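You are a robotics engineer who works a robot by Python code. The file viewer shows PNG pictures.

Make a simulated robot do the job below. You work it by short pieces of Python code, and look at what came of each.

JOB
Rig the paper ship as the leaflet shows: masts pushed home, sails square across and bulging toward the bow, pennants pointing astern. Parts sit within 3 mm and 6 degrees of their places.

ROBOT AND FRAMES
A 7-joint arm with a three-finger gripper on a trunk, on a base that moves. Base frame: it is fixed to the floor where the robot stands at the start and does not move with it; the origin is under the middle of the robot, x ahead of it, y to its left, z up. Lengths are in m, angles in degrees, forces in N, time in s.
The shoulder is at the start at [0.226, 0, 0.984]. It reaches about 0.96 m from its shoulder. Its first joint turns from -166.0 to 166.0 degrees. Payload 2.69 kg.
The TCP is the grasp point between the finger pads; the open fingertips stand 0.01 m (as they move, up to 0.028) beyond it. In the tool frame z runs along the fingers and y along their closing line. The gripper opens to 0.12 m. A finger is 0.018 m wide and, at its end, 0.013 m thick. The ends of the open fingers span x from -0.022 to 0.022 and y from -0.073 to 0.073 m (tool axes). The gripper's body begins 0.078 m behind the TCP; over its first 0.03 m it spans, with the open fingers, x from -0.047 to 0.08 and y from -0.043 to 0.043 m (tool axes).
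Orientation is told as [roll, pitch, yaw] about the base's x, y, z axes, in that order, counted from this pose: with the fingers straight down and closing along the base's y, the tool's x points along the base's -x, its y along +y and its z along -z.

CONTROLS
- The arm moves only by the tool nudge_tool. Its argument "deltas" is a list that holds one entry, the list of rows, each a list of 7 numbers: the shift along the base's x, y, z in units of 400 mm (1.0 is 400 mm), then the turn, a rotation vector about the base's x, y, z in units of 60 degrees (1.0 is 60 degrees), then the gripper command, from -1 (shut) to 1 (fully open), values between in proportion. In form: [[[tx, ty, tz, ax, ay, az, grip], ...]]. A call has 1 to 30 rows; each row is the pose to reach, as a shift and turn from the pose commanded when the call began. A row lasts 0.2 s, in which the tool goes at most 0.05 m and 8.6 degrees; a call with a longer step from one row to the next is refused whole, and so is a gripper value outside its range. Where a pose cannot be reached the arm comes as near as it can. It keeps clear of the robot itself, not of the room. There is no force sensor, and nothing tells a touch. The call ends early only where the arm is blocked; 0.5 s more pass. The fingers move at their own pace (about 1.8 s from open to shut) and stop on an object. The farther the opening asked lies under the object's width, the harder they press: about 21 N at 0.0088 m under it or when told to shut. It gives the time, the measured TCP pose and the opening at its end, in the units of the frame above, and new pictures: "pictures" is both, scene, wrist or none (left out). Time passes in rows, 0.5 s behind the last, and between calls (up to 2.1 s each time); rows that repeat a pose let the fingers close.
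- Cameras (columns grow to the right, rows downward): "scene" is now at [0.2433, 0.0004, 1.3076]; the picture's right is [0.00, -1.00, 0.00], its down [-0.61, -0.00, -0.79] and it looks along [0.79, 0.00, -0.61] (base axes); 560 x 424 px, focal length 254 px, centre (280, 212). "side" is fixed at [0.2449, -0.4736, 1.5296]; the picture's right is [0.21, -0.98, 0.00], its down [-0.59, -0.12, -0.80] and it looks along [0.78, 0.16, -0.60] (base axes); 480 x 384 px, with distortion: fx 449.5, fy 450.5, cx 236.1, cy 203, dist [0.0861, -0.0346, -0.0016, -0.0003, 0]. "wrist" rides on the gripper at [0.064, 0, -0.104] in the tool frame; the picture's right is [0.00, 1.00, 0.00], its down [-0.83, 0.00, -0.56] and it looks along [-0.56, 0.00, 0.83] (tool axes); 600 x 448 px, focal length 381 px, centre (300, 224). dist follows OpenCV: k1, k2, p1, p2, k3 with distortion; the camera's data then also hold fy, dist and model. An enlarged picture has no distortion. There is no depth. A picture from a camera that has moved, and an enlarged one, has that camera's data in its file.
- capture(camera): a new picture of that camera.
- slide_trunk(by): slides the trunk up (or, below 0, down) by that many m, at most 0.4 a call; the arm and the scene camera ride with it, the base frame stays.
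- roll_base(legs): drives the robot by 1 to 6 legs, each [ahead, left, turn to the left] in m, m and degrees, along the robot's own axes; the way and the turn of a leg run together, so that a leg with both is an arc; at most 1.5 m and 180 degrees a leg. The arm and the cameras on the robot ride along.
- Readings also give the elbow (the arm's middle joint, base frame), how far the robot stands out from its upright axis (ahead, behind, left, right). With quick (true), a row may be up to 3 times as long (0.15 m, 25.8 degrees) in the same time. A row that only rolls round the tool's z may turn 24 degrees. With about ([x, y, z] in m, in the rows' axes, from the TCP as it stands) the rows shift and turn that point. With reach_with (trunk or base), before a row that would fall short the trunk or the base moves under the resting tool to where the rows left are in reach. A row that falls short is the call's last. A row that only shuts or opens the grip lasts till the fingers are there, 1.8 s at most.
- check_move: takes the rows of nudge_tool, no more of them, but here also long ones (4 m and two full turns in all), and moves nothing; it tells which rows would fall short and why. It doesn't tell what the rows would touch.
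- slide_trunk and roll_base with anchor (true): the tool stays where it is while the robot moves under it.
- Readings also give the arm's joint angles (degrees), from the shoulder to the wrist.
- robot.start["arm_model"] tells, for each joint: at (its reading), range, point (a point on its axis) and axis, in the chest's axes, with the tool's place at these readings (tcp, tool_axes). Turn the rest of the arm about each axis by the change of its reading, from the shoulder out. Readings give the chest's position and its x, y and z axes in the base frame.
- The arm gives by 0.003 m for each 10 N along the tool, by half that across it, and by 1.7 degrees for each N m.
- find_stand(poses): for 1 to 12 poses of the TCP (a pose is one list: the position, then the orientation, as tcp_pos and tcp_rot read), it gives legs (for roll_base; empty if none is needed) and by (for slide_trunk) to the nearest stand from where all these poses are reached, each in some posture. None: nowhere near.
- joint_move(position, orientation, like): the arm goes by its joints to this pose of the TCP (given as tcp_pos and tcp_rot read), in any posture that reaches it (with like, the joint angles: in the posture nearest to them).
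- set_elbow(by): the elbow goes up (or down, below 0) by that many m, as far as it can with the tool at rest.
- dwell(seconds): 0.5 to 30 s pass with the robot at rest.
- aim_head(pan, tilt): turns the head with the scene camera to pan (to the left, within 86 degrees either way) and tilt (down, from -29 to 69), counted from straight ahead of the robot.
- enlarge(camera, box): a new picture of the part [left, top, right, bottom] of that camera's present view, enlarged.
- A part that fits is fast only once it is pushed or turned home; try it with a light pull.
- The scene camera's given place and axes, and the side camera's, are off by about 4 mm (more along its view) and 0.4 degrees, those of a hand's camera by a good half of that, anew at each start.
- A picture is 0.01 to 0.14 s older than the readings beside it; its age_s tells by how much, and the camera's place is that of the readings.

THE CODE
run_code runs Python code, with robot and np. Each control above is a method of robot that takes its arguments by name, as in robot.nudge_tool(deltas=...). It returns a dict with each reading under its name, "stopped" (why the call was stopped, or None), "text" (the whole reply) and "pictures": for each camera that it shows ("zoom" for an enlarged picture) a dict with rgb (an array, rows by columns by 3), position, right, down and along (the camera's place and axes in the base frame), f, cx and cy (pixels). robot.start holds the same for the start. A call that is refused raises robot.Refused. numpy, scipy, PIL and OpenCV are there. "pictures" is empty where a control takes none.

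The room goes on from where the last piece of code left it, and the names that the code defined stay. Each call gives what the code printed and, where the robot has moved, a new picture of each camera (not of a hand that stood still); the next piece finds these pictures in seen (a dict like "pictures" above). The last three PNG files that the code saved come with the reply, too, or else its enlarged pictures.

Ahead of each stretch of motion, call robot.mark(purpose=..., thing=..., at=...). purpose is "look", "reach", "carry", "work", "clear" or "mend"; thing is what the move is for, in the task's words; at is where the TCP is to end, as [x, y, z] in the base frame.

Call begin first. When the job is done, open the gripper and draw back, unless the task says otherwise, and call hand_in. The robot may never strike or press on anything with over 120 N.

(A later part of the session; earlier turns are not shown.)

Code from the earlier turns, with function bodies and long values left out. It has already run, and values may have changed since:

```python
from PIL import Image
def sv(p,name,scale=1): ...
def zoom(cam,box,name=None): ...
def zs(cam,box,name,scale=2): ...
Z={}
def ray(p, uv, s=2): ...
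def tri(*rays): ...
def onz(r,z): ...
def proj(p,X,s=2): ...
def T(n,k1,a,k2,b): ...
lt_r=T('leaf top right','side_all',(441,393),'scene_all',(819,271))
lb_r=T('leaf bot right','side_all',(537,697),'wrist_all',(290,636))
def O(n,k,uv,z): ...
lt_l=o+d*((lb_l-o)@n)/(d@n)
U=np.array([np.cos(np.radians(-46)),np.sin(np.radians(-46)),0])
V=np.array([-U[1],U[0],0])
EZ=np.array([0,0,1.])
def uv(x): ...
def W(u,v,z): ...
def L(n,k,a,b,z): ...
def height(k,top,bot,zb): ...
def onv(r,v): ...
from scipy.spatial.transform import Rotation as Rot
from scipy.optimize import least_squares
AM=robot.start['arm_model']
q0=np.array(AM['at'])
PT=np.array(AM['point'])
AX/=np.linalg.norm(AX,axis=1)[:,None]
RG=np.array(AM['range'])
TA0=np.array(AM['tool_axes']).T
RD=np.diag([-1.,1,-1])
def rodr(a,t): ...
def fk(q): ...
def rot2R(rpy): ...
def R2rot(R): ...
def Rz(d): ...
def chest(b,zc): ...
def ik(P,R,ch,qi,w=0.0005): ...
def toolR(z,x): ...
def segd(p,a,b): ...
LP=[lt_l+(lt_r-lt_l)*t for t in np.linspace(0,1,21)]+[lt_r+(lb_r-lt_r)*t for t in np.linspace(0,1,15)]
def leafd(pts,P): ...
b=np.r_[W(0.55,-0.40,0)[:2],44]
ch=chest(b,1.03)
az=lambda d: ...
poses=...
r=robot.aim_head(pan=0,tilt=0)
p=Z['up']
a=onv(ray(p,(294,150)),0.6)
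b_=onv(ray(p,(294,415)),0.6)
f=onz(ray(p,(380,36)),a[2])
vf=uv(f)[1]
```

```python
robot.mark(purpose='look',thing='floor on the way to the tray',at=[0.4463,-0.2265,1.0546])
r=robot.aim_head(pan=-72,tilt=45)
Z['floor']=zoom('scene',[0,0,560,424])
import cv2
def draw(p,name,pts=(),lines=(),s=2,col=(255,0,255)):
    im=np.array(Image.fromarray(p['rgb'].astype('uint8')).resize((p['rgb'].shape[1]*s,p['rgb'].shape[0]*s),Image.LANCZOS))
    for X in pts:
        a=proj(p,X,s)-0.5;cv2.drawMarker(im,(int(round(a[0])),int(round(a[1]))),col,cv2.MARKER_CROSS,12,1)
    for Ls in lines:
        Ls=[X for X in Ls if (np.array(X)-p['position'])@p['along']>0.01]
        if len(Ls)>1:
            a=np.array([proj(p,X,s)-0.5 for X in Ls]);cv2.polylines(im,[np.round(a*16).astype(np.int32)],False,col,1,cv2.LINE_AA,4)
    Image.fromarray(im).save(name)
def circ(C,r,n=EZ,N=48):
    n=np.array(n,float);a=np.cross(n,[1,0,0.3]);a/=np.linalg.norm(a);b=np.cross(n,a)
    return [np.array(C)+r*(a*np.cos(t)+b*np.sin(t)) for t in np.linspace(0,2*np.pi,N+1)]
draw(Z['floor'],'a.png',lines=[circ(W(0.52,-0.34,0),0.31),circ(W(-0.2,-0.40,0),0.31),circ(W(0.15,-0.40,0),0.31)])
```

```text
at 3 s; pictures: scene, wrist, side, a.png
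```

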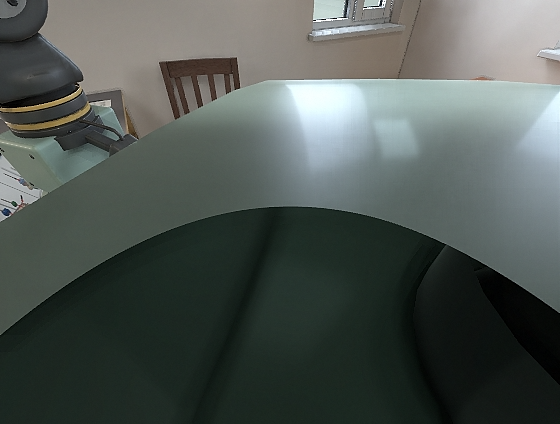

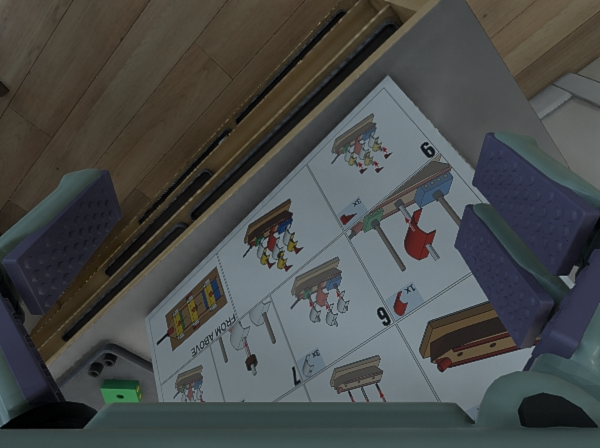

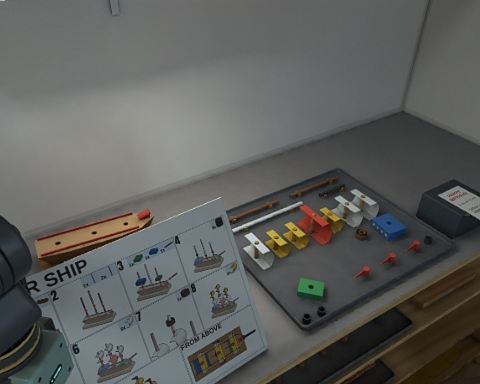

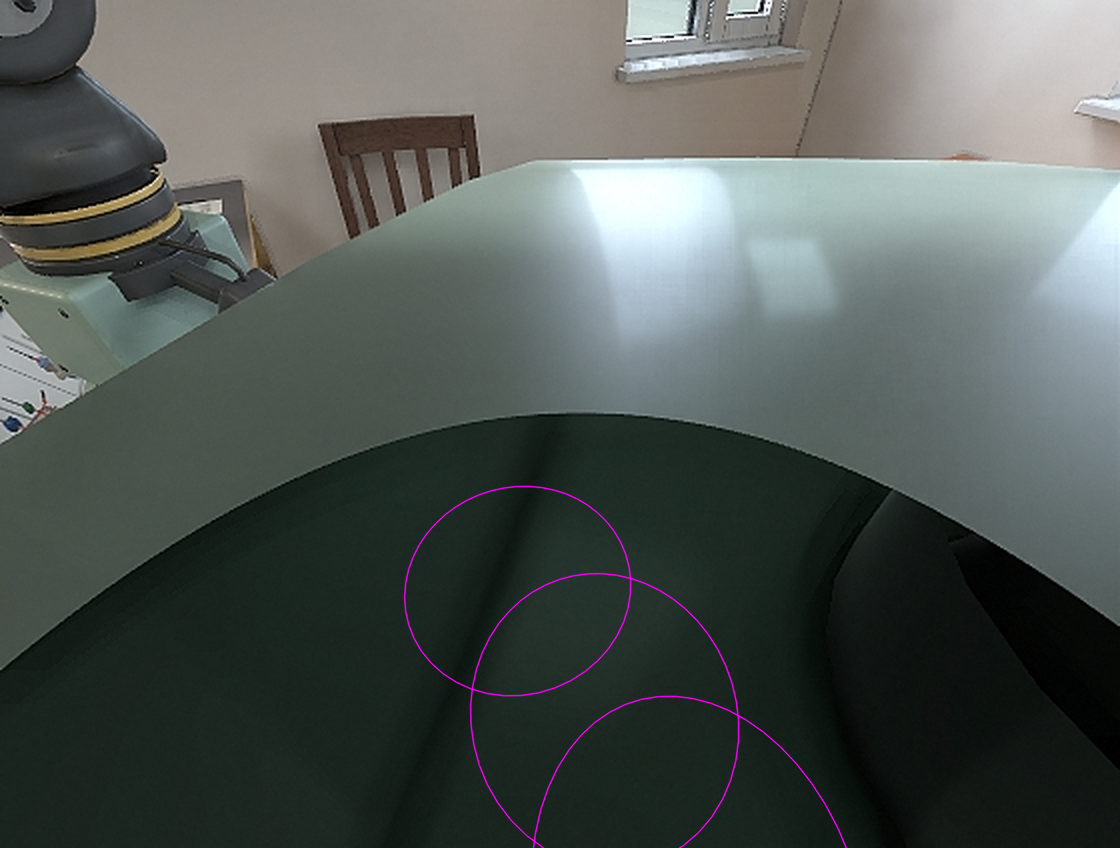

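```python
def jac(q):
    p,R,pts,axs=fk(q)
    J=np.zeros((6,7));J[:3]=np.cross(axs,p-pts).T;J[3:]=axs.T
    return p,R,pts,J
def ikfix(P,R,ch,qi,fix=None,it=40):
    c,Rc=ch;Pl=Rc.T@(P-c);Rl=Rc.T@R;q=np.array(qi,float)
    for k in range(it):
        p,r,pts,J=jac(q);e=np.r_[Pl-p,0.3*Rot.from_matrix(Rl@r.T).as_rotvec()]
        if np.linalg.norm(e)<2e-5:break
        J=J.copy();J[3:]*=0.3
        if fix is not None:J[:,fix]=0
        for _ in range(3):
            dq=np.degrees(J.T@np.linalg.solve(J@J.T+1e-5*np.eye(6),e))
            bad=((q>=RG[:,1]-1e-6)&(dq>1e-9))|((q<=RG[:,0]+1e-6)&(dq<-1e-9))
            if not bad.any():break
            J[:,bad]=0
        m=np.abs(dq).max()
        if m>15:dq*=15/m
        q=np.clip(q+dq,RG[:,0],RG[:,1])
    return q,np.linalg.norm(e),(Rc@pts.T).T+c
LPa=np.array(LP)
def leafd(pts,P):
    out=9
    for a,b in [(pts[1],pts[3]),(pts[3],pts[5]),(pts[5],P)]:
        t=np.clip((LPa-a)@(b-a)/((b-a)@(b-a)),0,1);out=min(out,np.linalg.norm(LPa-a-t[:,None]*(b-a),axis=1).min())
    return out
A=np.array([np.cos(np.radians(-51.4)),np.sin(np.radians(-51.4)),0]);C=np.cross(EZ,A)
HA=np.array([0.8883,0.0558,0]);HM=np.array([0.9366,-0.0042,0]);HF=np.array([0.9808,-0.0599,0])
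def tilt(a,beta):
    # hand leans toward direction a by beta, camera on the far (upper) side
    b=np.radians(beta);return toolR(-EZ*np.cos(b)-a*np.sin(b),-a*np.cos(b)+EZ*np.sin(b))
poses={'mastpick':(W(.70,.385,.845),tilt(U,0)),'mastpick2':(W(.88,.385,.845),tilt(U,0)),
'aft ins':(HA+.95*EZ,toolR(az(155),EZ)),'fore ins':(HF+.95*EZ,toolR(az(155),EZ)),
'bead':(W(.6,.04,.845),tilt(U,0)),'green':(W(.645,.1,.845),tilt(U,0)),'pen':(W(.78,.075,.85),tilt(U,0)),'blue':(W(.935,.16,.845),tilt(U,0)),
'sailV':(W(.61,.25,.87),tilt(U,0)),'sailT':(W(.66,.25,.86),tilt(U,40)),'sailT2':(W(.93,.25,.86),tilt(U,40)),
'mainT hi':(HM+1.12*EZ,tilt(A,40)),'mainT lo':(HM+.95*EZ,tilt(A,40)),'mainV hi':(HM+1.085*EZ,tilt(A,0)),'mainV lo':(HM+.98*EZ,tilt(A,0)),
'aftV hi':(HA+1.075*EZ,tilt(A,5)),'aftV lo':(HA+.93*EZ,tilt(A,0)),'foreT lo':(HF+.94*EZ,tilt(A,40))}
import time
def scan(b,zc,poses):
    ch=chest(b,zc)
    for n,(P,R) in poses.items():
        out=[];qi=np.array([30,105,-40,70,-40,85,-70.])
        for j3 in [-15,-30,-45,-60,-75,-90,-110]:
            qi[2]=j3;q,e,pts=ikfix(P,R,ch,qi,2)
            if e<1e-3: out.append('%d:%.2f/%.2f/%d'%(j3,leafd(pts,P),pts[3][2],np.minimum(q-RG[:,0],RG[:,1]-q).min()));qi=q.copy()
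        print(n.ljust(9),' '.join(out))
for su in [0.48,0.54]:
    print(su);scan(np.r_[W(su,-0.34,0)[:2],44],1.035,poses)
```

```text
0.48
mastpick  -75:0.21/0.99/9 -90:0.23/1.08/25 -110:0.24/1.18/7
mastpick2 -60:0.21/0.97/4 -75:0.22/1.01/13 -90:0.23/1.07/23 -110:0.23/1.13/16
aft ins   -15:0.01/0.73/41 -30:0.03/0.74/41 -45:0.06/0.75/41 -60:0.09/0.78/41 -75:0.13/0.84/41 -90:0.16/0.93/41 -110:0.14/1.08/9
fore ins  -15:0.05/0.73/38 -30:0.08/0.74/40 -45:0.11/0.75/40 -60:0.14/0.78/40 -75:0.17/0.84/40 -90:0.20/0.93/40 -110:0.20/1.08/24
bead      
green     -75:0.16/0.95/0
pen       -75:0.24/0.96/5 -90:0.24/1.16/13
blue      -75:0.24/0.99/9 -90:0.24/1.08/25 -110:0.24/1.19/6
sailV     -75:0.14/1.01/9 -90:0.14/1.18/11
sailT     -60:0.22/0.86/1 -75:0.24/0.93/15 -90:0.24/1.04/31 -110:0.24/1.18/8
sailT2    -90:0.23/1.04/0 -110:0.23/1.07/5
mainT hi  -30:0.07/1.03/4 -45:0.10/1.06/14 -60:0.14/1.11/24 -75:0.17/1.17/13 -90:0.19/1.23/1
mainT lo  -30:0.05/0.88/6 -45:0.09/0.92/16 -60:0.12/0.97/28 -75:0.15/1.04/34 -90:0.16/1.12/20 -110:0.17/1.21/3
mainV hi  -75:0.09/1.17/1 -90:0.12/1.21/4
mainV lo  -75:0.08/1.11/7 -90:0.10/1.16/13 -110:0.14/1.23/0
aftV hi   -75:0.07/1.16/5 -90:0.10/1.20/7
aftV lo   -60:0.01/1.02/0 -75:0.02/1.07/9 -90:0.04/1.12/19 -110:0.09/1.18/8
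foreT lo  -30:0.08/0.87/3 -45:0.11/0.91/13 -60:0.15/0.96/25 -75:0.17/1.03/36 -90:0.19/1.11/21 -110:0.19/1.21/3
0.54
mastpick  -75:0.24/0.99/9 -90:0.24/1.08/26 -110:0.25/1.20/5
mastpick2 -60:0.24/0.95/1 -75:0.24/1.00/11 -90:0.25/1.07/23 -110:0.25/1.15/13
aft ins   -15:0.05/0.74/42 -30:0.07/0.74/42 -45:0.10/0.76/42 -60:0.13/0.79/42 -75:0.16/0.84/42 -90:0.17/0.93/42
fore ins  -15:0.09/0.73/38 -30:0.11/0.73/38 -45:0.14/0.75/38 -60:0.17/0.77/38 -75:0.20/0.83/38 -90:0.22/0.93/38 -110:0.22/1.08/24
bead      
green     
pen       -75:0.25/0.96/5 -90:0.25/1.21/5
blue      -75:0.25/0.98/7 -90:0.25/1.09/24 -110:0.25/1.22/0
sailV     -75:0.14/1.01/9 -90:0.14/1.19/8
sailT     -60:0.24/0.84/3 -75:0.24/0.92/19 -90:0.24/1.04/32 -110:0.24/1.20/5
sailT2    -75:0.25/0.99/1 -90:0.25/1.04/9 -110:0.25/1.10/17
mainT hi  -30:0.10/1.03/6 -45:0.13/1.06/16 -60:0.16/1.11/24 -75:0.19/1.17/13 -90:0.21/1.22/2
mainT lo  -15:0.06/0.87/0 -30:0.09/0.89/9 -45:0.12/0.92/19 -60:0.15/0.97/30 -75:0.17/1.04/34 -90:0.18/1.12/20 -110:0.18/1.21/3
mainV hi  -75:0.10/1.17/0 -90:0.12/1.20/6
mainV lo  -75:0.09/1.10/7 -90:0.11/1.15/14 -110:0.14/1.21/2
aftV hi   -75:0.07/1.16/4 -90:0.09/1.18/9 -110:0.12/1.21/2
aftV lo   -60:0.02/1.04/2 -75:0.03/1.07/9 -90:0.05/1.11/17 -110:0.08/1.16/11
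foreT lo  -30:0.11/0.87/5 -45:0.15/0.90/16 -60:0.18/0.96/28 -75:0.20/1.03/36 -90:0.21/1.11/21 -110:0.20/1.21/3
at 3 s; pictures: none, as the robot has not moved
```

```python
def leg(b0,b1):
    th=np.radians(b1[2]-b0[2]);d=Rz(b0[2])[:2,:2].T@(np.array(b1[:2])-np.array(b0[:2]))
    M=np.eye(2) if abs(th)<1e-6 else np.array([[np.sin(th),-(1-np.cos(th))],[1-np.cos(th),np.sin(th)]])/th
    a=np.linalg.solve(M,d);return [float(a[0]),float(a[1]),float(np.degrees(th))]
b0=[0,0,0];b1=list(W(0.0,-0.46,0)[:2])+[0];b2=list(W(0.50,-0.56,0)[:2])+[44]
legs=[leg(b0,b1),leg(b1,b2)];print(legs,b2)
robot.mark(purpose='reach',thing='aft mast',at=list(W(0.73,-0.11,1.105)))
robot.aim_head(pan=0,tilt=36)
robot.slide_trunk(by=0.05)
r=robot.roll_base(legs=legs);print(r['text'])
Z['sc2']=zs('scene',[0,0,560,424],'a.png')
```

```text
[[0.059103691844220485, -0.4195428504111387, 0.0], [0.09694970501650689, -0.513579807058222, 44.0]] [np.float64(0.33449889703985397), np.float64(-0.8486785876263641), 44]
clock: 14.4
tcp_pos: [0.8121, -0.7055, 1.1034]
tcp_rot: [-0.1, 0.1, 43.4]
width: 0.12
joint angles: [-25.5, 117.7, 53.3, 116.4, 47.5, 105.5, 73.6]
elbow: [0.6308, -0.4179, 1.2196]
trunk travel left (down, up): [-0.611, 0.002]
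robot x, y, heading: [0.3338, -0.8486, 43.4]
stands out: [0.592, 0.306, 0.306, 0.308]
chest position: [0.425, -0.7611, 1.0339]
chest axes: [[0.726, 0.6877, -0.0002], [-0.6877, 0.726, 0.0001], [0.0002, 0.0001, 1.0]]
head pan, tilt: [-0.1, 35.9]
at 14 s; pictures: scene, wrist, side, a.png
```

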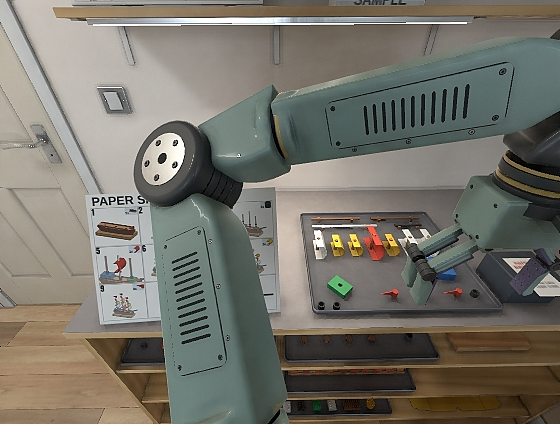

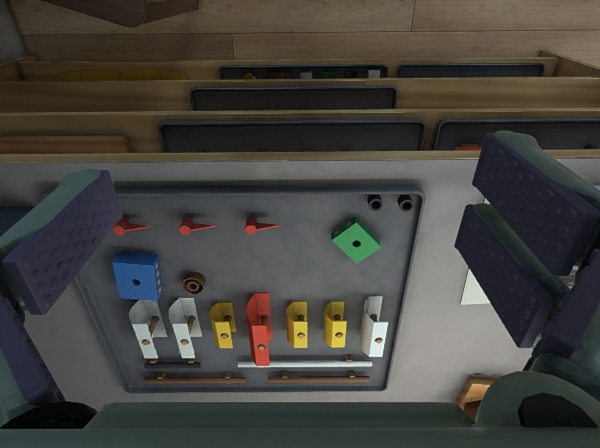

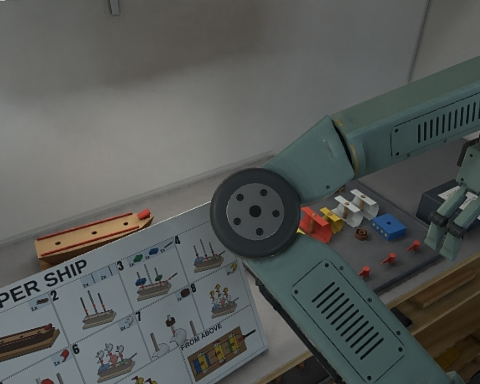

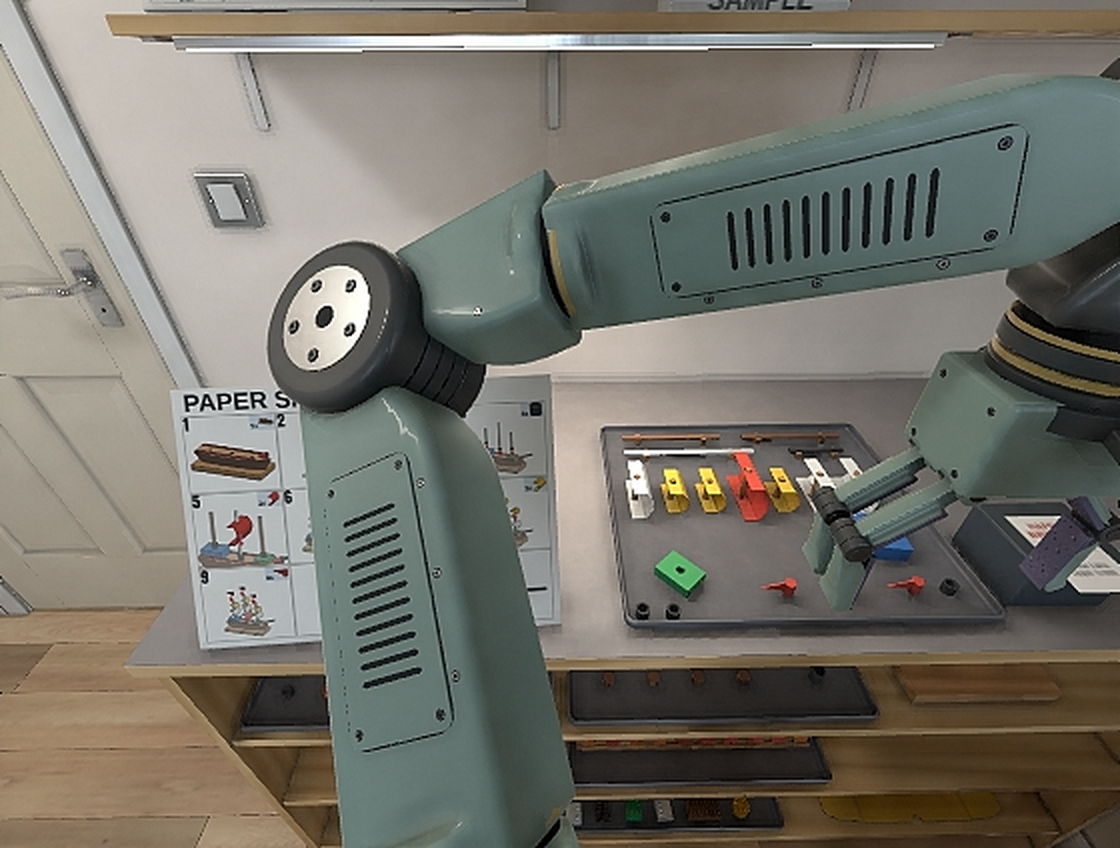

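```python
R2=r
def zz(key,cam,box,name=None,rd=None):
    p=zoom(cam,box);p['cam']=cam;p['rd']={k:v for k,v in (rd or last).items() if k not in('pictures','text')};Z[key]=p
    if name: sv(p,name,2)
    return p
last=r
zz('w2a','wrist',[225,280,405,400],'a.png');zz('w2b','wrist',[105,245,285,400],'b.png');zz('w2c','wrist',[225,180,425,290],'c.png')
zz('w2d','wrist',[100,190,240,300])
zz('s2a','scene',[300,205,393,275]);zz('s2b','scene',[355,205,448,275]);zz('s2c','scene',[305,260,410,325]);zz('s2d','scene',[400,250,500,320])
```

```text
at 14 s; pictures: a.png, b.png, c.png
```

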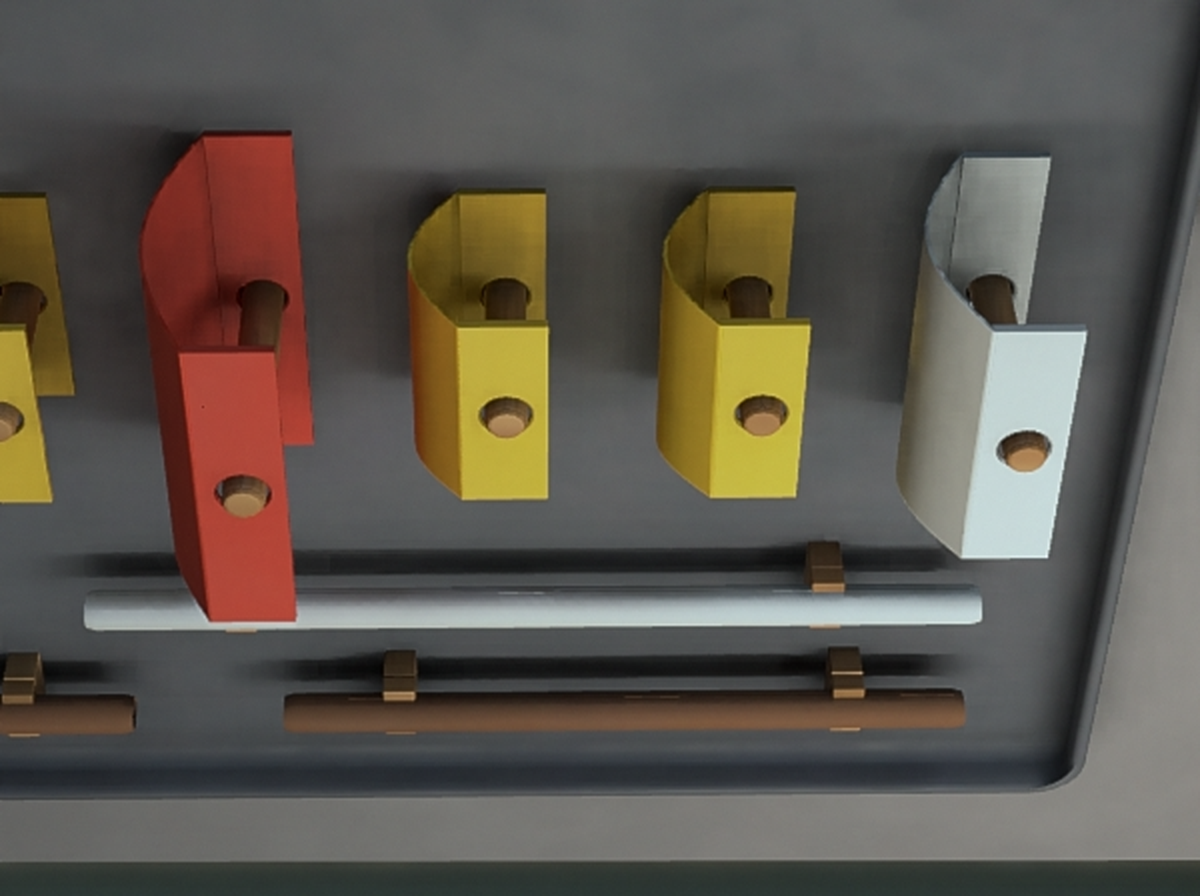

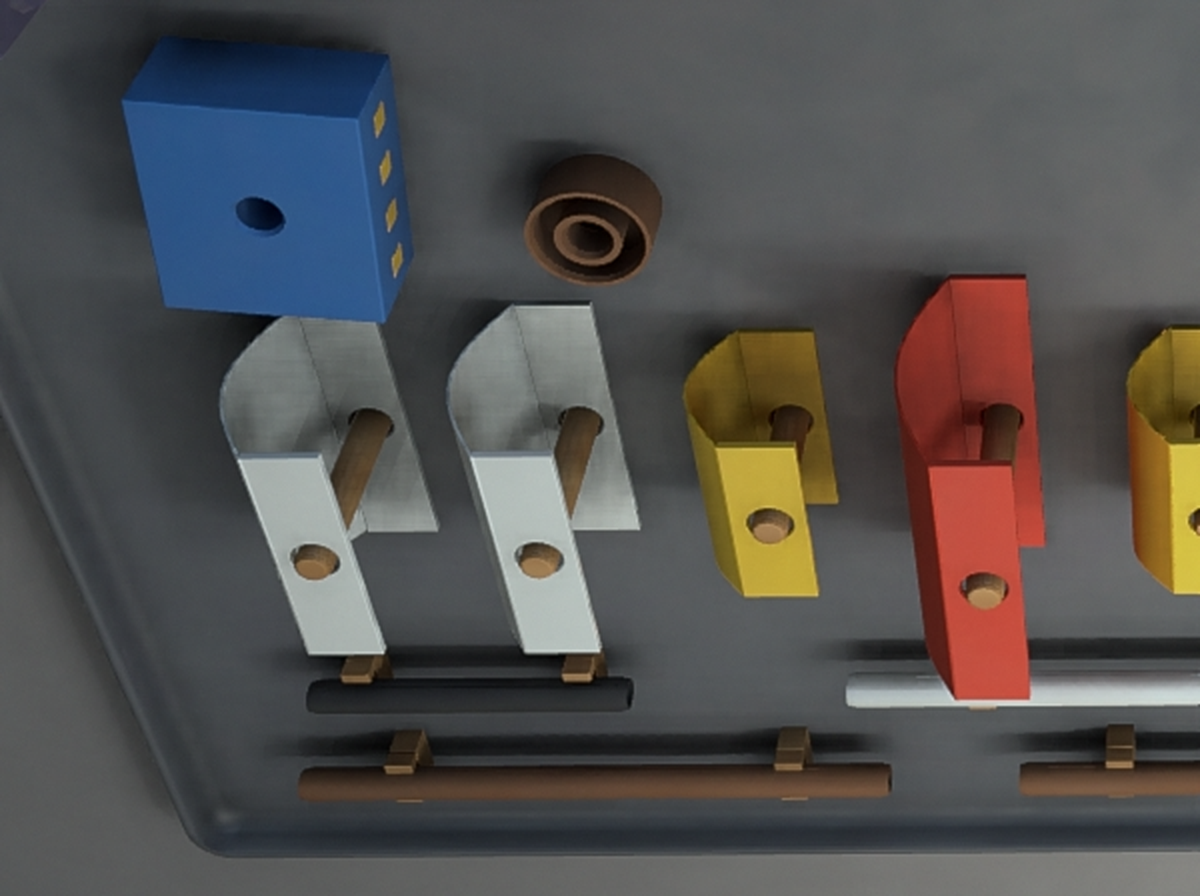

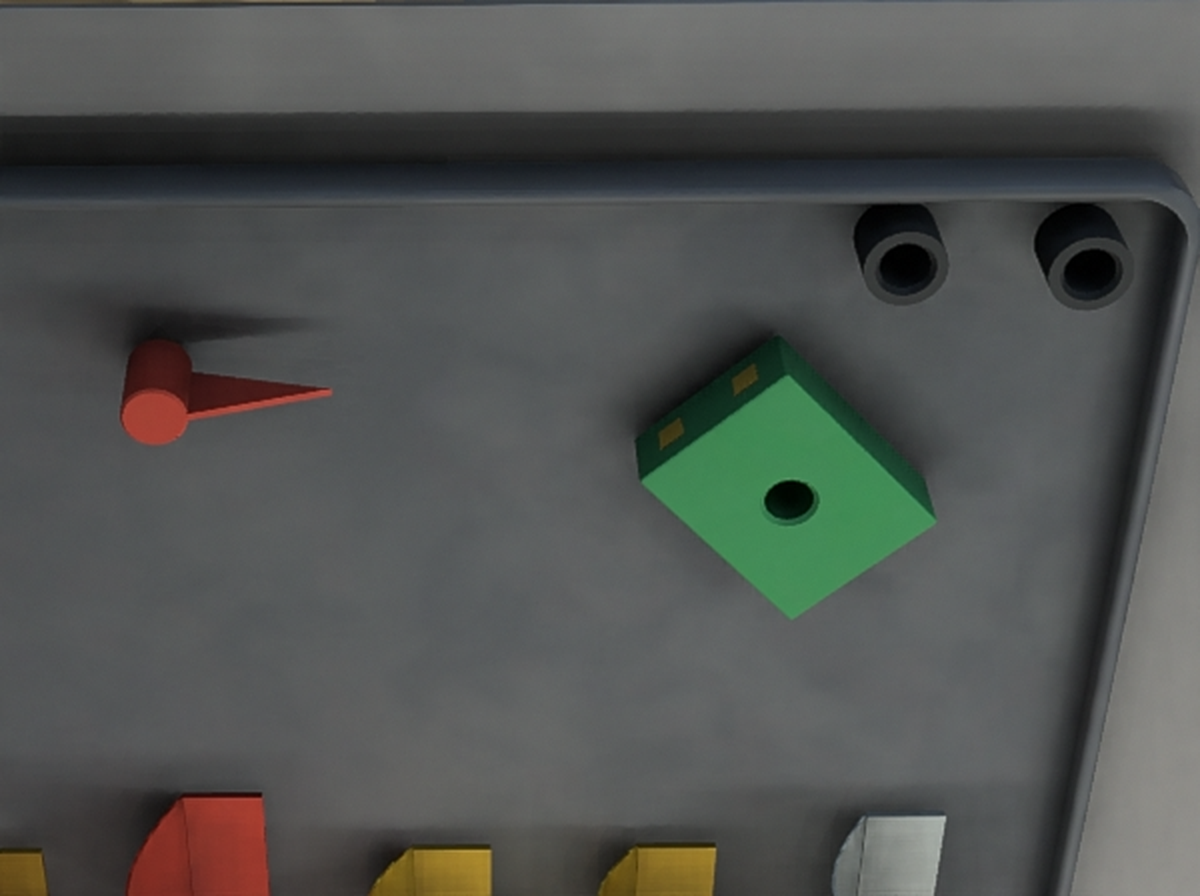

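```python
sv(Z['s2a'],'a.png',2);sv(Z['s2b'],'b.png',2);sv(Z['s2c'],'c.png',2)
```

```text
at 14 s; pictures: a.png, b.png, c.png
```

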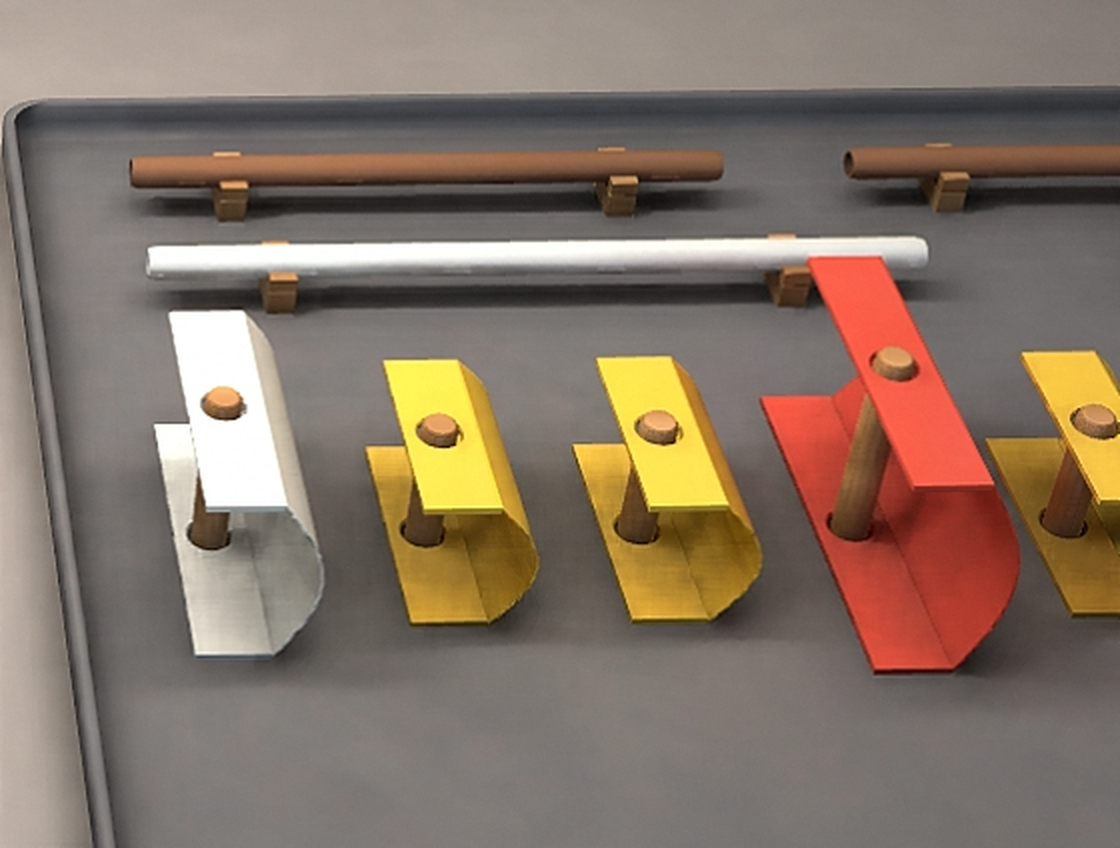

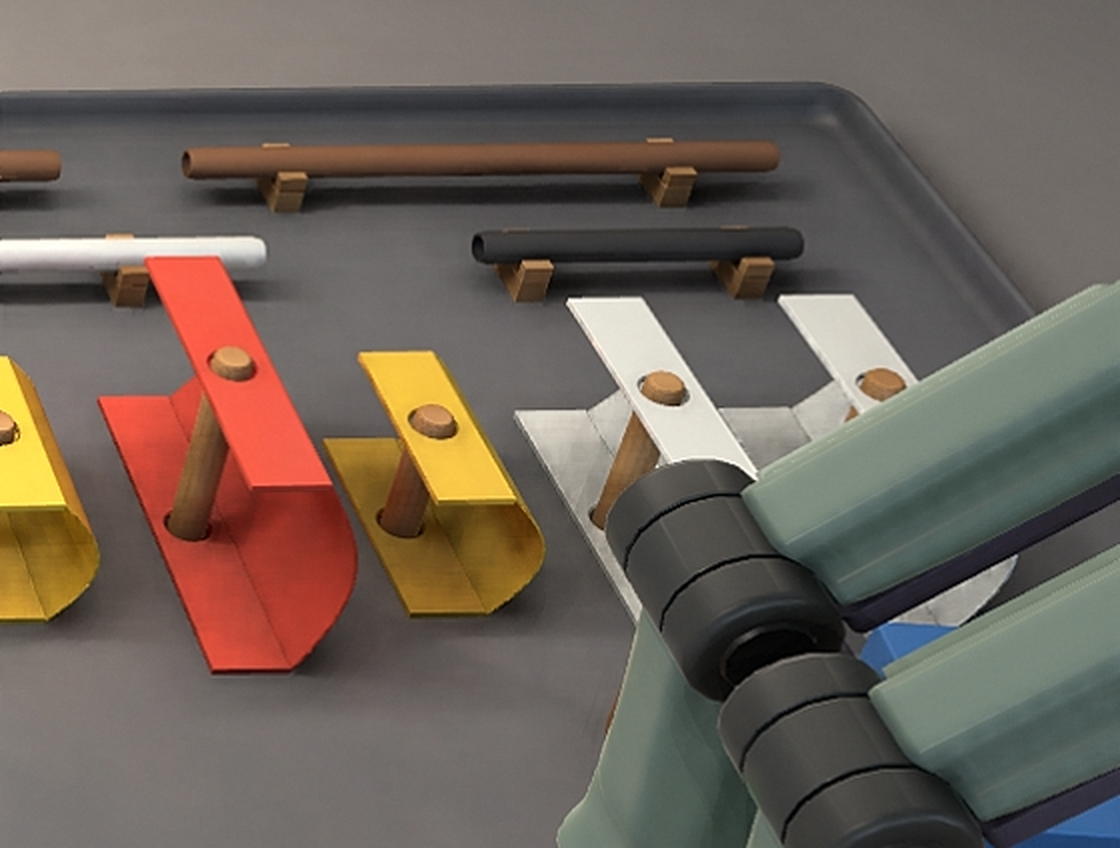

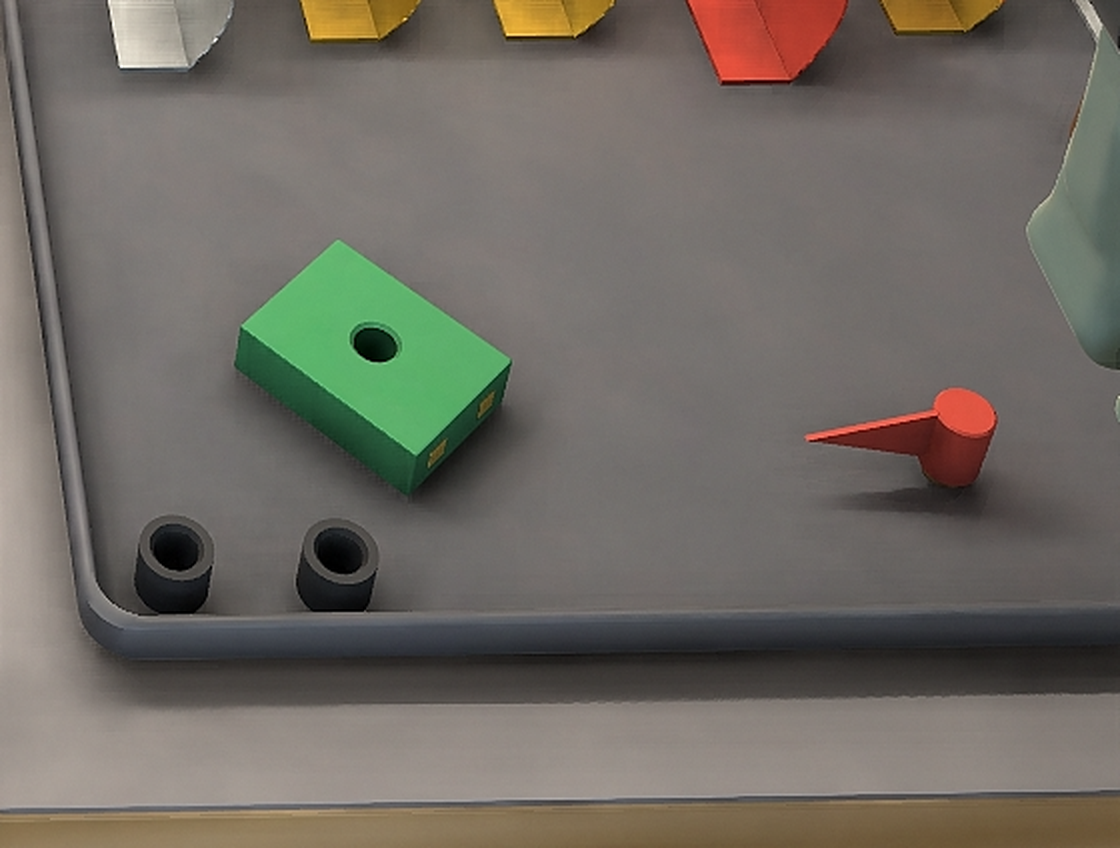

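```python
for k,p in Z.items():
    if 'cam' not in p:
        p['cam']='side' if k.startswith('side') else ('wrist' if k.startswith('wrist') else 'scene')
OBS=[]
def ob(k,**kw):
    for n,x in kw.items(): OBS.append((n,k,np.array(x,float)))
ob('side_hull',hA=(213,447),hM=(466,375),hF=(687,311),bow=(890,252),stR=(78,552),stL=(52,431))
ob('scene_hull',hA=(313,457),hM=(531,364),hF=(716,286),bow=(881,216),stR=(245,566),stL=(122,464))
ob('side_t1',pg1=(304,455),pg2=(473,409),pg3=(636,338),pg4=(799,214),pg5=(939,205),s1a=(198,397),s1b=(357,556),s2a=(386,371),s2b=(510,488),s3a=(548,300),s3b=(675,414),s4a=(676,152),s4b=(881,316),s4c=(873,483),s1c=(363,695))
ob('side_t2',pg3=(121,550),pg4=(272,436),pg5=(401,427),pg6=(538,345),pg7=(665,290),s6a=(438,301),s6b=(602,418),s7a=(565,250),s7b=(727,362),s5a=(321,396),s5b=(443,491))
ob('side_t3',blue=(475,201),bl1=(331,163),bl2=(481,291),bl3=(627,241),bl4=(472,114),nest=(241,281),pe1=(281,597),pe2=(504,479),pe3=(713,368),be3=(813,328))
ob('side_t4',green=(390,275),g1=(252,322),g2=(506,373),g3=(527,231),g4=(281,185),be2=(498,499),be1=(346,576))
ob('scene_t',blue=(594,241),bl2=(636,291),bl3=(700,251),bl4=(548,200),nest=(478,304),pe1=(678,461),green=(456,586),g2=(558,625),g3=(509,557),be2=(607,686),pg6=(339,159),pg7=(390,121))
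ob('w2a',pg1=(1025,458),pg2=(762,423),pg3=(507,424),pg4=(243,503),s1a=(1047,558),s1b=(1086,330),s2a=(796,497),s2b=(810,323),s3a=(548,498),s3b=(548,326),s4a=(296,620),s4b=(274,351))
ob('w2b',pg4=(984,597),pg5=(769,532),pg6=(537,567),pg7=(312,569),s5a=(818,596),s5b=(796,446),s6a=(601,653),s6b=(553,456),s7a=(385,654),s7b=(320,458),blue=(260,216),bl1=(385,322),bl2=(358,118),bl3=(123,99),bl4=(164,306),nest=(588,240))
ob('w2c',pe1=(154,417),green=(791,502),g1=(937,520),g2=(789,375),g3=(641,480),g4=(792,620),be2=(906,270),be1=(1090,273))
ob('s2a',pg1=(224,397),pg2=(439,424),pg3=(657,420),pg4=(894,357),pg5=(1096,415),s1a=(169,312),s1b=(206,506),s2a=(384,361),s2b=(422,508),s3a=(597,358),s3b=(648,506),s4a=(807,257),s4b=(915,486),s5a=(1021,353),s4c=(874,673))
ob('s2b',pg4=(232,357),pg5=(434,415),pg6=(663,382),s6a=(567,298),s7a=(778,295),s5a=(358,353),s5b=(436,501))
ob('s2c',green=(376,343),g1=(241,327),g2=(416,455),g3=(512,361),g4=(338,240),be1=(176,548),be2=(340,551),pe1=(966,412))
SIG={'side':(0.004,0.4),'scene':(0.004,0.4),'wrist':(0.0023,0.25)}
CAL={c:np.zeros(6) for c in SIG};PE={};PTS={}
def pid(p): return (p['cam'],)+tuple(np.round(np.r_[p['position'],p['along']],4))
def camof(p,cal=None,pe=None):
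    R=np.c_[p['right'],p['down'],p['along']];u_,_,vt=np.linalg.svd(R);R=u_@vt
    c=CAL[p['cam']] if cal is None else cal
    e=PE.get(pid(p),np.zeros(6)) if pe is None else pe
    t=c+e
    return np.array(p['position'])+R@t[:3],R@Rot.from_rotvec(t[3:]).as_matrix()
def cor(p):
    o,R=camof(p);q=dict(p);q.update(position=o,right=R[:,0],down=R[:,1],along=R[:,2]);return q
def rayc(k,uv_): return ray(cor(Z[k] if isinstance(k,str) else k),uv_)
EXTRA=[]
def bundle(verbose=True):
    names=sorted({n for n,_,_ in OBS if len({pid(Z[k]) for m,k,_ in OBS if m==n})>1})
    obs=[o for o in OBS if o[0] in names]
    pids=sorted({pid(Z[k]) for _,k,_ in obs if Z[k]['cam']!='side'})
    cams=list(SIG);keys=sorted({k for _,k,_ in obs})
    X0=[PTS[n] if n in PTS else tri(*[rayc(k,x) for m,k,x in obs if m==n])[0] for n in names]
    x0=np.r_[np.concatenate([CAL[c] for c in cams]),np.concatenate([PE.get(i,np.zeros(6)) for i in pids]),np.ravel(X0)]
    idx={k:(np.array([names.index(n) for n,kk,_ in obs if kk==k]),np.array([x for n,kk,x in obs if kk==k])) for k in keys}
    def un(x):
        return {c:x[6*i:6*i+6] for i,c in enumerate(cams)},{p:x[18+6*i:24+6*i] for i,p in enumerate(pids)},x[18+6*len(pids):].reshape(-1,3)
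    def res(x,split=False):
        cal,pe,X=un(x);out={}
        for k in keys:
            p=Z[k];o,R=camof(p,cal[p['cam']],pe.get(pid(p),np.zeros(6)));d=(X[idx[k][0]]-o)@R
            out[k]=(np.c_[d[:,0]/d[:,2]*p['f']+p['cx'],d[:,1]/d[:,2]*p['f']+p['cy']]*2-idx[k][1])
        if split:return out
        r=[v.ravel()/1.2 for v in out.values()]
        for c in cams:r+=[cal[c][:3]/SIG[c][0],np.degrees(cal[c][3:])/SIG[c][1]]
        for i in pids:r+=[pe[i][:3]/0.0007,np.degrees(pe[i][3:])/0.08]
        for f in EXTRA:r.append(np.atleast_1d(f(dict(zip(names,X)))))
        return np.concatenate(r)
    s=least_squares(res,x0,x_scale=0.001,loss='soft_l1',f_scale=2,max_nfev=30)
    cal,pe,X=un(s.x);CAL.update(cal);PE.update(pe);PTS.update(dict(zip(names,X)))
    if verbose:
        for c in cams:print(c,np.round(cal[c][:3]*1000,1),np.round(np.degrees(cal[c][3:]),2))
        for i in pids:print(' ',i[0],np.round(pe[i][:3]*1000,1),np.round(np.degrees(pe[i][3:]),2))
        o=res(s.x,True);print({k:round(float(np.sqrt((v**2).mean())),1) for k,v in o.items()})
        for k,v in o.items():
            for j,e in zip(idx[k][0],v):
                if np.abs(e).max()>3.5:print('  out',k,names[j],e)
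bundle()
for n in sorted(PTS):print(n,uv(PTS[n]))
def chest_now(r): return np.array(r['chest position']),np.array(r['chest axes']).T
ch=chest_now(last)
Pj=W(0.76,0.04,1.08);Rj=tilt(U,0)
qj,e,pts=ikfix(Pj,Rj,ch,np.array([60,115,-85,100,-80,100,-62.]),2);print(qj,e,uv(pts[3]))
qs=np.array(last['joint angles'])
for t in np.linspace(0,1,9):
    p,R,pts,_=fk(qs+(qj-qs)*t);print(round(t,2),uv(ch[0]+ch[1]@p),uv(ch[0]+ch[1]@pts[3]),uv(ch[0]+ch[1]@pts[5]))
```

```text
side [2.4 0.2 0.8] [ 0.12  0.21 -0.04]
scene [-3.1  2.7  2.5] [0.33 0.05 0.1 ]
wrist [-0.5  0.5 -1.4] [ 0.15  0.05 -0.01]
  scene [-0.   0.  -0.1] [-0.    0.02  0.01]
  scene [-0.1  0.1  0.1] [ 0.01 -0.02 -0.  ]
  wrist [-0.   0.  -0.1] [ 0.01  0.01 -0.  ]
{'s2a': 0.7, 's2b': 0.5, 's2c': 0.6, 'scene_hull': 0.2, 'scene_t': 0.7, 'side_hull': 0.2, 'side_t1': 0.6, 'side_t2': 0.6, 'side_t3': 1.0, 'side_t4': 0.7, 'w2a': 0.4, 'w2b': 0.4, 'w2c': 0.5}
be1 [0.6017 0.0527 0.8184]
be2 [0.6385 0.0512 0.8191]
bl1 [0.9257 0.196  0.8299]
bl2 [0.9199 0.1353 0.8276]
bl3 [0.9691 0.1274 0.8302]
bl4 [0.9771 0.1906 0.8296]
blue [0.9471 0.162  0.8302]
bow [0.4602 0.4564 0.861 ]
g1 [0.6258 0.1122 0.8206]
g2 [0.6603 0.0745 0.821 ]
g3 [0.6892 0.1009 0.8214]
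g4 [0.6546 0.1387 0.821 ]
green [0.6575 0.1067 0.8212]
hA [0.2419 0.4787 0.8602]
hF [0.3913 0.4637 0.8605]
hM [0.3197 0.4711 0.8602]
nest [0.877  0.1797 0.8196]
pe1 [0.7891 0.0797 0.8279]
pg1 [0.619  0.2543 0.853 ]
pg2 [0.6737 0.2545 0.8433]
pg3 [0.7284 0.2547 0.8434]
pg4 [0.7836 0.2549 0.8634]
pg5 [0.8389 0.2558 0.8429]
pg6 [0.8933 0.255  0.8539]
pg7 [0.9485 0.2552 0.8539]
s1a [0.6098 0.2902 0.8507]
s1b [0.6101 0.2178 0.8507]
s2a [0.6647 0.2812 0.8413]
s2b [0.6648 0.2264 0.8409]
s3a [0.7196 0.2815 0.8414]
s3b [0.7197 0.2266 0.841 ]
s4a [0.7748 0.2972 0.8609]
s4b [0.7749 0.2107 0.8617]
s4c [0.775  0.2044 0.8062]
s5a [0.8296 0.282  0.8413]
s5b [0.8289 0.2257 0.8421]
s6a [0.8839 0.2902 0.8522]
s6b [0.8832 0.2164 0.8536]
s7a [0.9384 0.2898 0.8526]
s7b [0.9389 0.2184 0.8519]
stL [0.2013 0.5129 0.8603]
stR [0.195  0.452  0.8604]
[ 84.988  124.     -85.      87.8515 -52.8482  99.0698 -84.1243] 0.04657584554171216 [ 0.794  -0.2759  1.2377]
0.0 [ 0.7296 -0.1158  1.1036] [ 0.3962 -0.0419  1.2199] [ 0.7296 -0.1158  1.339 ]
0.12 [ 0.7447 -0.2552  1.1961] [ 0.4627 -0.0329  1.2306] [ 0.706  -0.2168  1.4251]
0.25 [ 0.6666 -0.3685  1.2732] [ 0.526  -0.0371  1.239 ] [ 0.6278 -0.2794  1.4876]
0.38 [ 0.5287 -0.403   1.3213] [ 0.5851 -0.0524  1.2447] [ 0.5276 -0.2785  1.5211]
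0.5 [ 0.3939 -0.3356  1.3308] [ 0.6397 -0.0773  1.2475] [ 0.4478 -0.2113  1.5233]
0.62 [ 0.3311 -0.1873  1.299 ] [ 0.6896 -0.1116  1.2478] [ 0.4263 -0.0995  1.4956]
0.75 [ 0.3846 -0.0205  1.2321] [ 0.7337 -0.1559  1.2458] [0.4837 0.0163 1.4424]
0.88 [0.5512 0.0848 1.1445] [ 0.7698 -0.2109  1.2422] [0.6148 0.0895 1.3711]
1.0 [0.7775 0.0653 1.0563] [ 0.794  -0.2759  1.2377] [0.7891 0.0818 1.2908]
at 14 s; pictures: none, as the robot has not moved
```

```python
Pj=W(0.78,0.11,1.02);Rj=tilt(U,0)
qj,e,pts=ikfix(Pj,Rj,ch,np.array([60,115,-97,90,-80,100,-62.]),2);print(qj,e,uv(pts[3]))
robot.mark(purpose='reach',thing='aft mast',at=[float(x) for x in Pj])
try:
    r=robot.joint_move(position=[float(x) for x in Pj],orientation=[float(x) for x in R2rot(Rj)],like=[float(x) for x in qj]);last=r;print(r['text'])
except robot.Refused as ex: print('refused',ex)
```

```text
[ 75.7746 124.     -97.      81.9954 -53.9441  90.7703 -86.8757] 0.023919522555004527 [ 0.785  -0.2289  1.2315]
refused it found no way there; nothing moved
at 14 s; pictures: scene, wrist, side
```

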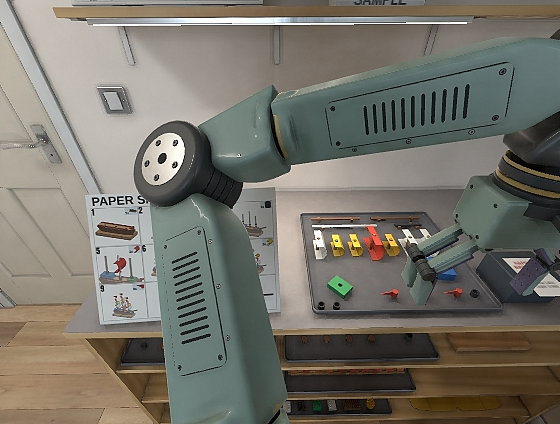

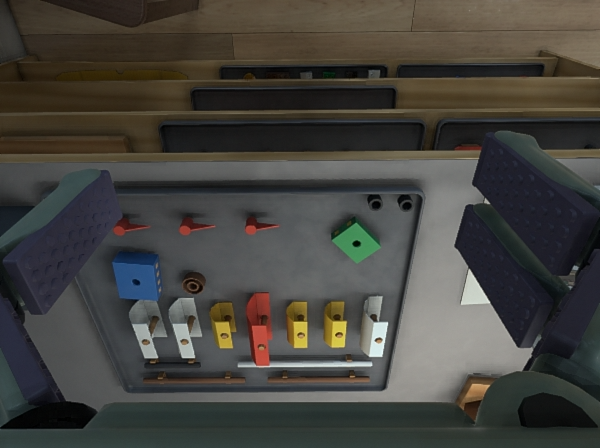

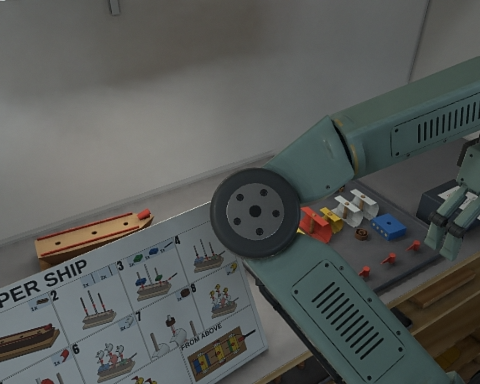

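```python
from scipy.optimize import minimize
def world(q,ch):
    p,R,pts,_=fk(q);return ch[0]+ch[1]@p,ch[1]@R,(ch[1]@pts.T).T+ch[0]
head=W(0.5,-0.40,1.40)
def evalseg(qa,qb,N=11):
    Pa=world(qa,ch)[0];Pb=world(qb,ch)[0];dev=0;sink=0;lf=9;hd=9;zmin=9;sh=9;ln=0;prev=Pa
    for t in np.linspace(0,1,N):
        P,R,pts=world(qa+(qb-qa)*t,ch);dev=max(dev,segd(P,Pa,Pb));sink=max(sink,min(Pa[2],Pb[2])-P[2]);lf=min(lf,leafd(pts,P))
        hd=min(hd,segd(head,pts[3],pts[5]),segd(head,pts[5],P));zmin=min(zmin,P[2],pts[3][2]);ln+=np.linalg.norm(P-prev);prev=P
        for X in(pts[5],P):
            x=uv(X);sh=min(sh,max(0.365-x[1],1.366-x[2]))
    return dev,sink,lf,hd,zmin,sh,ln
Pj=W(0.76,0.11,1.02)
qj,e,pts=ikfix(Pj,Rj,ch,np.array([60,105,-90,90,-80,95,-62.]),2);print(qj,e,uv(pts[3]))
def cost(qm):
    c=0
    for a,b in[(qs,qm),(qm,qj)]:
        dev,sink,lf,hd,zmin,sh,ln=evalseg(a,b)
        c+=ln+100*(max(0,dev-0.13)+max(0,sink-0.01)+max(0,0.13-lf)+max(0,0.3-hd)+max(0,0.97-zmin)+max(0,0.12-sh))+np.linalg.norm(a-b)*0.003
    return c+np.maximum(0,5-np.minimum(qm-RG[:,0],RG[:,1]-qm)).sum()
s=minimize(cost,np.array([25,85,-10,75,-10,105,0.]),method='Powell',options=dict(maxfev=1500,xtol=0.5))
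qm=s.x;print(qm,s.fun);print(np.round(evalseg(qs,qm),3),np.round(evalseg(qm,qj),3))
for a,b in[(qs,qm),(qm,qj)]:
    for t in np.linspace(0,1,5):
        P,R,pts=world(a+(b-a)*t,ch);print(uv(P),uv(pts[3]),uv(pts[5]))
```

```text
[ 79.9416 123.9642 -90.      89.7791 -56.0407  90.1148 -80.6758] 5.409557923448711e-08 [ 0.7896 -0.2499  1.2349]
[ 10.5334  77.7378   8.3618  58.9486 -23.0749 109.9999   5.997 ] 9.170603429560586
[0.182 0.    0.133 0.319 0.991 0.125 0.56 ] [0.13  0.    0.111 0.366 0.991 0.126 0.639]
[ 0.7296 -0.1158  1.1036] [ 0.3962 -0.0419  1.2199] [ 0.7296 -0.1158  1.339 ]
[ 0.741  -0.1685  1.2091] [ 0.4315 -0.0054  1.1683] [ 0.6961 -0.0544  1.4101]
[ 0.6913 -0.1583  1.3164] [0.4762 0.0183 1.1122] [0.6576 0.0485 1.4237]
[ 0.612  -0.0613  1.3701] [0.5257 0.0264 1.0527] [0.6435 0.1718 1.3623]
[0.5511 0.0949 1.3192] [0.5749 0.0175 0.9914] [0.6688 0.2763 1.2261]
[0.5511 0.0949 1.3192] [0.5749 0.0175 0.9914] [0.6688 0.2763 1.2261]
[0.4698 0.0656 1.3546] [ 0.6638 -0.0124  1.0632] [0.6712 0.1869 1.365 ]
[0.4401 0.1102 1.2803] [ 0.7346 -0.0744  1.1277] [0.6388 0.1397 1.403 ]
[0.5432 0.1639 1.146 ] [ 0.7784 -0.1576  1.1846] [0.6539 0.1379 1.3521]
[0.76 0.11 1.02] [ 0.7896 -0.2499  1.2349] [0.7601 0.11   1.2554]
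at 14 s; pictures: none, as the robot has not moved
```

```python
def evalseg(qa,qb,N=9):
    Pa=world(qa,ch)[0];Pb=world(qb,ch)[0];dev=0;sink=0;lf=9;hd=9;tb=9;sh=9;ln=0;prev=Pa
    for t in np.linspace(0,1,N):
        P,R,pts=world(qa+(qb-qa)*t,ch);dev=max(dev,segd(P,Pa,Pb));sink=max(sink,min(Pa[2],Pb[2])-P[2]);lf=min(lf,leafd(pts,P))
        hd=min(hd,segd(head,pts[3],pts[5]),segd(head,pts[5],P));ln+=np.linalg.norm(P-prev);prev=P
        for X in(pts[3],pts[5],P):
            x=uv(X);sh=min(sh,max(0.365-x[1],1.366-x[2]));tb=min(tb,np.hypot(max(0,-x[1]),max(0,x[2]-0.83)))
    return dev,sink,lf,hd,tb,sh,ln
Pj=W(0.76,0.10,0.99)
qj,e,pts=ikfix(Pj,Rj,ch,np.array([60,105,-72,90,-80,95,-62.]),2);print(qj,e,uv(pts[3]))
def cost(qm):
    c=0
    for a,b in[(qs,qm),(qm,qj)]:
        dev,sink,lf,hd,tb,sh,ln=evalseg(a,b)
        c+=ln+30*(max(0,dev-0.15)+max(0,sink-0.02)+max(0,0.13-lf)+max(0,0.3-hd)+max(0,0.11-tb)+max(0,0.12-sh))+np.linalg.norm(a-b)*0.003
    return c+np.maximum(0,4-np.minimum(qm-RG[:,0],RG[:,1]-qm)).sum()
best=None
for x0 in [[35,70,0,75,0,108,0.],[20,90,0,50,0,108,0.],[45,65,10,90,10,108,0.]]:
    s=minimize(cost,np.array(x0),method='Nelder-Mead',options=dict(maxfev=700,initial_simplex=np.r_[[x0],np.array(x0)-10*np.eye(7)]))
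    print(s.x,s.fun)
    if best is None or s.fun<best.fun:best=s
qm=best.x;print(np.round(evalseg(qs,qm),3),np.round(evalseg(qm,qj),3))
for a,b in[(qs,qm),(qm,qj)]:
    for t in np.linspace(0,1,5):
        P,R,pts=world(a+(b-a)*t,ch);print(uv(P),uv(pts[3]),uv(pts[5]))
```

```text
[ 78.5955 101.198  -72.      94.4703 -76.8998 106.6755 -70.9694] 3.837496315992649e-09 [ 0.8394 -0.235   1.1144]
[ 16.5544  69.58    15.6513  73.4598 -18.4809 110.9886  -3.0395] 1.815242425751069
[ 16.1061  70.2002  16.6782  73.6493 -19.9547 110.9113 -12.6737] 1.8210816220109851
[ 61.8969  45.5534  -3.0832 104.3335  -7.1914 110.9274   2.3512] 1.7044422746419143
[0.119 0.    0.165 0.3   0.111 0.345 0.357] [0.15  0.    0.178 0.406 0.16  0.265 0.472]
[ 0.7296 -0.1158  1.1036] [ 0.3962 -0.0419  1.2199] [ 0.7296 -0.1158  1.339 ]
[ 0.7465 -0.2356  1.1587] [0.5042 0.017  1.1212] [ 0.7299 -0.1247  1.3657]
[ 0.7041 -0.2733  1.2052] [0.631  0.0028 1.013 ] [ 0.7571 -0.0876  1.3397]
[ 0.6828 -0.2325  1.2037] [ 0.7258 -0.0819  0.9046] [ 0.8349 -0.0587  1.2487]
[ 0.7129 -0.1769  1.1361] [ 0.7497 -0.2021  0.8068] [ 0.9277 -0.0876  1.1001]
[ 0.7129 -0.1769  1.1361] [ 0.7497 -0.2021  0.8068] [ 0.9277 -0.0876  1.1001]
[ 0.6448 -0.0736  1.1574] [ 0.796  -0.1931  0.8793] [ 0.8726 -0.0241  1.1899]
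[0.609  0.0188 1.1174] [ 0.8271 -0.1977  0.9575] [0.8104 0.0293 1.2387]
[0.6453 0.0839 1.0443] [ 0.8417 -0.2127  1.037 ] [0.7664 0.0729 1.2458]
[0.76 0.1  0.99] [ 0.8394 -0.235   1.1144] [0.7601 0.1    1.2254]
at 14 s; pictures: none, as the robot has not moved
```

```python
def fl(x): return [float(v) for v in x]
Pm,Rm,_=world(qm,ch)
robot.mark(purpose='reach',thing='aft mast',at=fl(Pj))
try:
    r=robot.joint_move(position=fl(Pm),orientation=fl(R2rot(Rm)),like=fl(qm));last=r;print(r['text'])
    if r['joint angles'][2]<15 and r['joint angles'][0]>40:
        r=robot.joint_move(position=fl(Pj),orientation=fl(R2rot(Rj)),like=fl(qj));last=r;print(r['text'])
except robot.Refused as ex: print('refused',ex)
```

```text
refused it found no way there; nothing moved
at 14 s; pictures: scene, wrist, side
```

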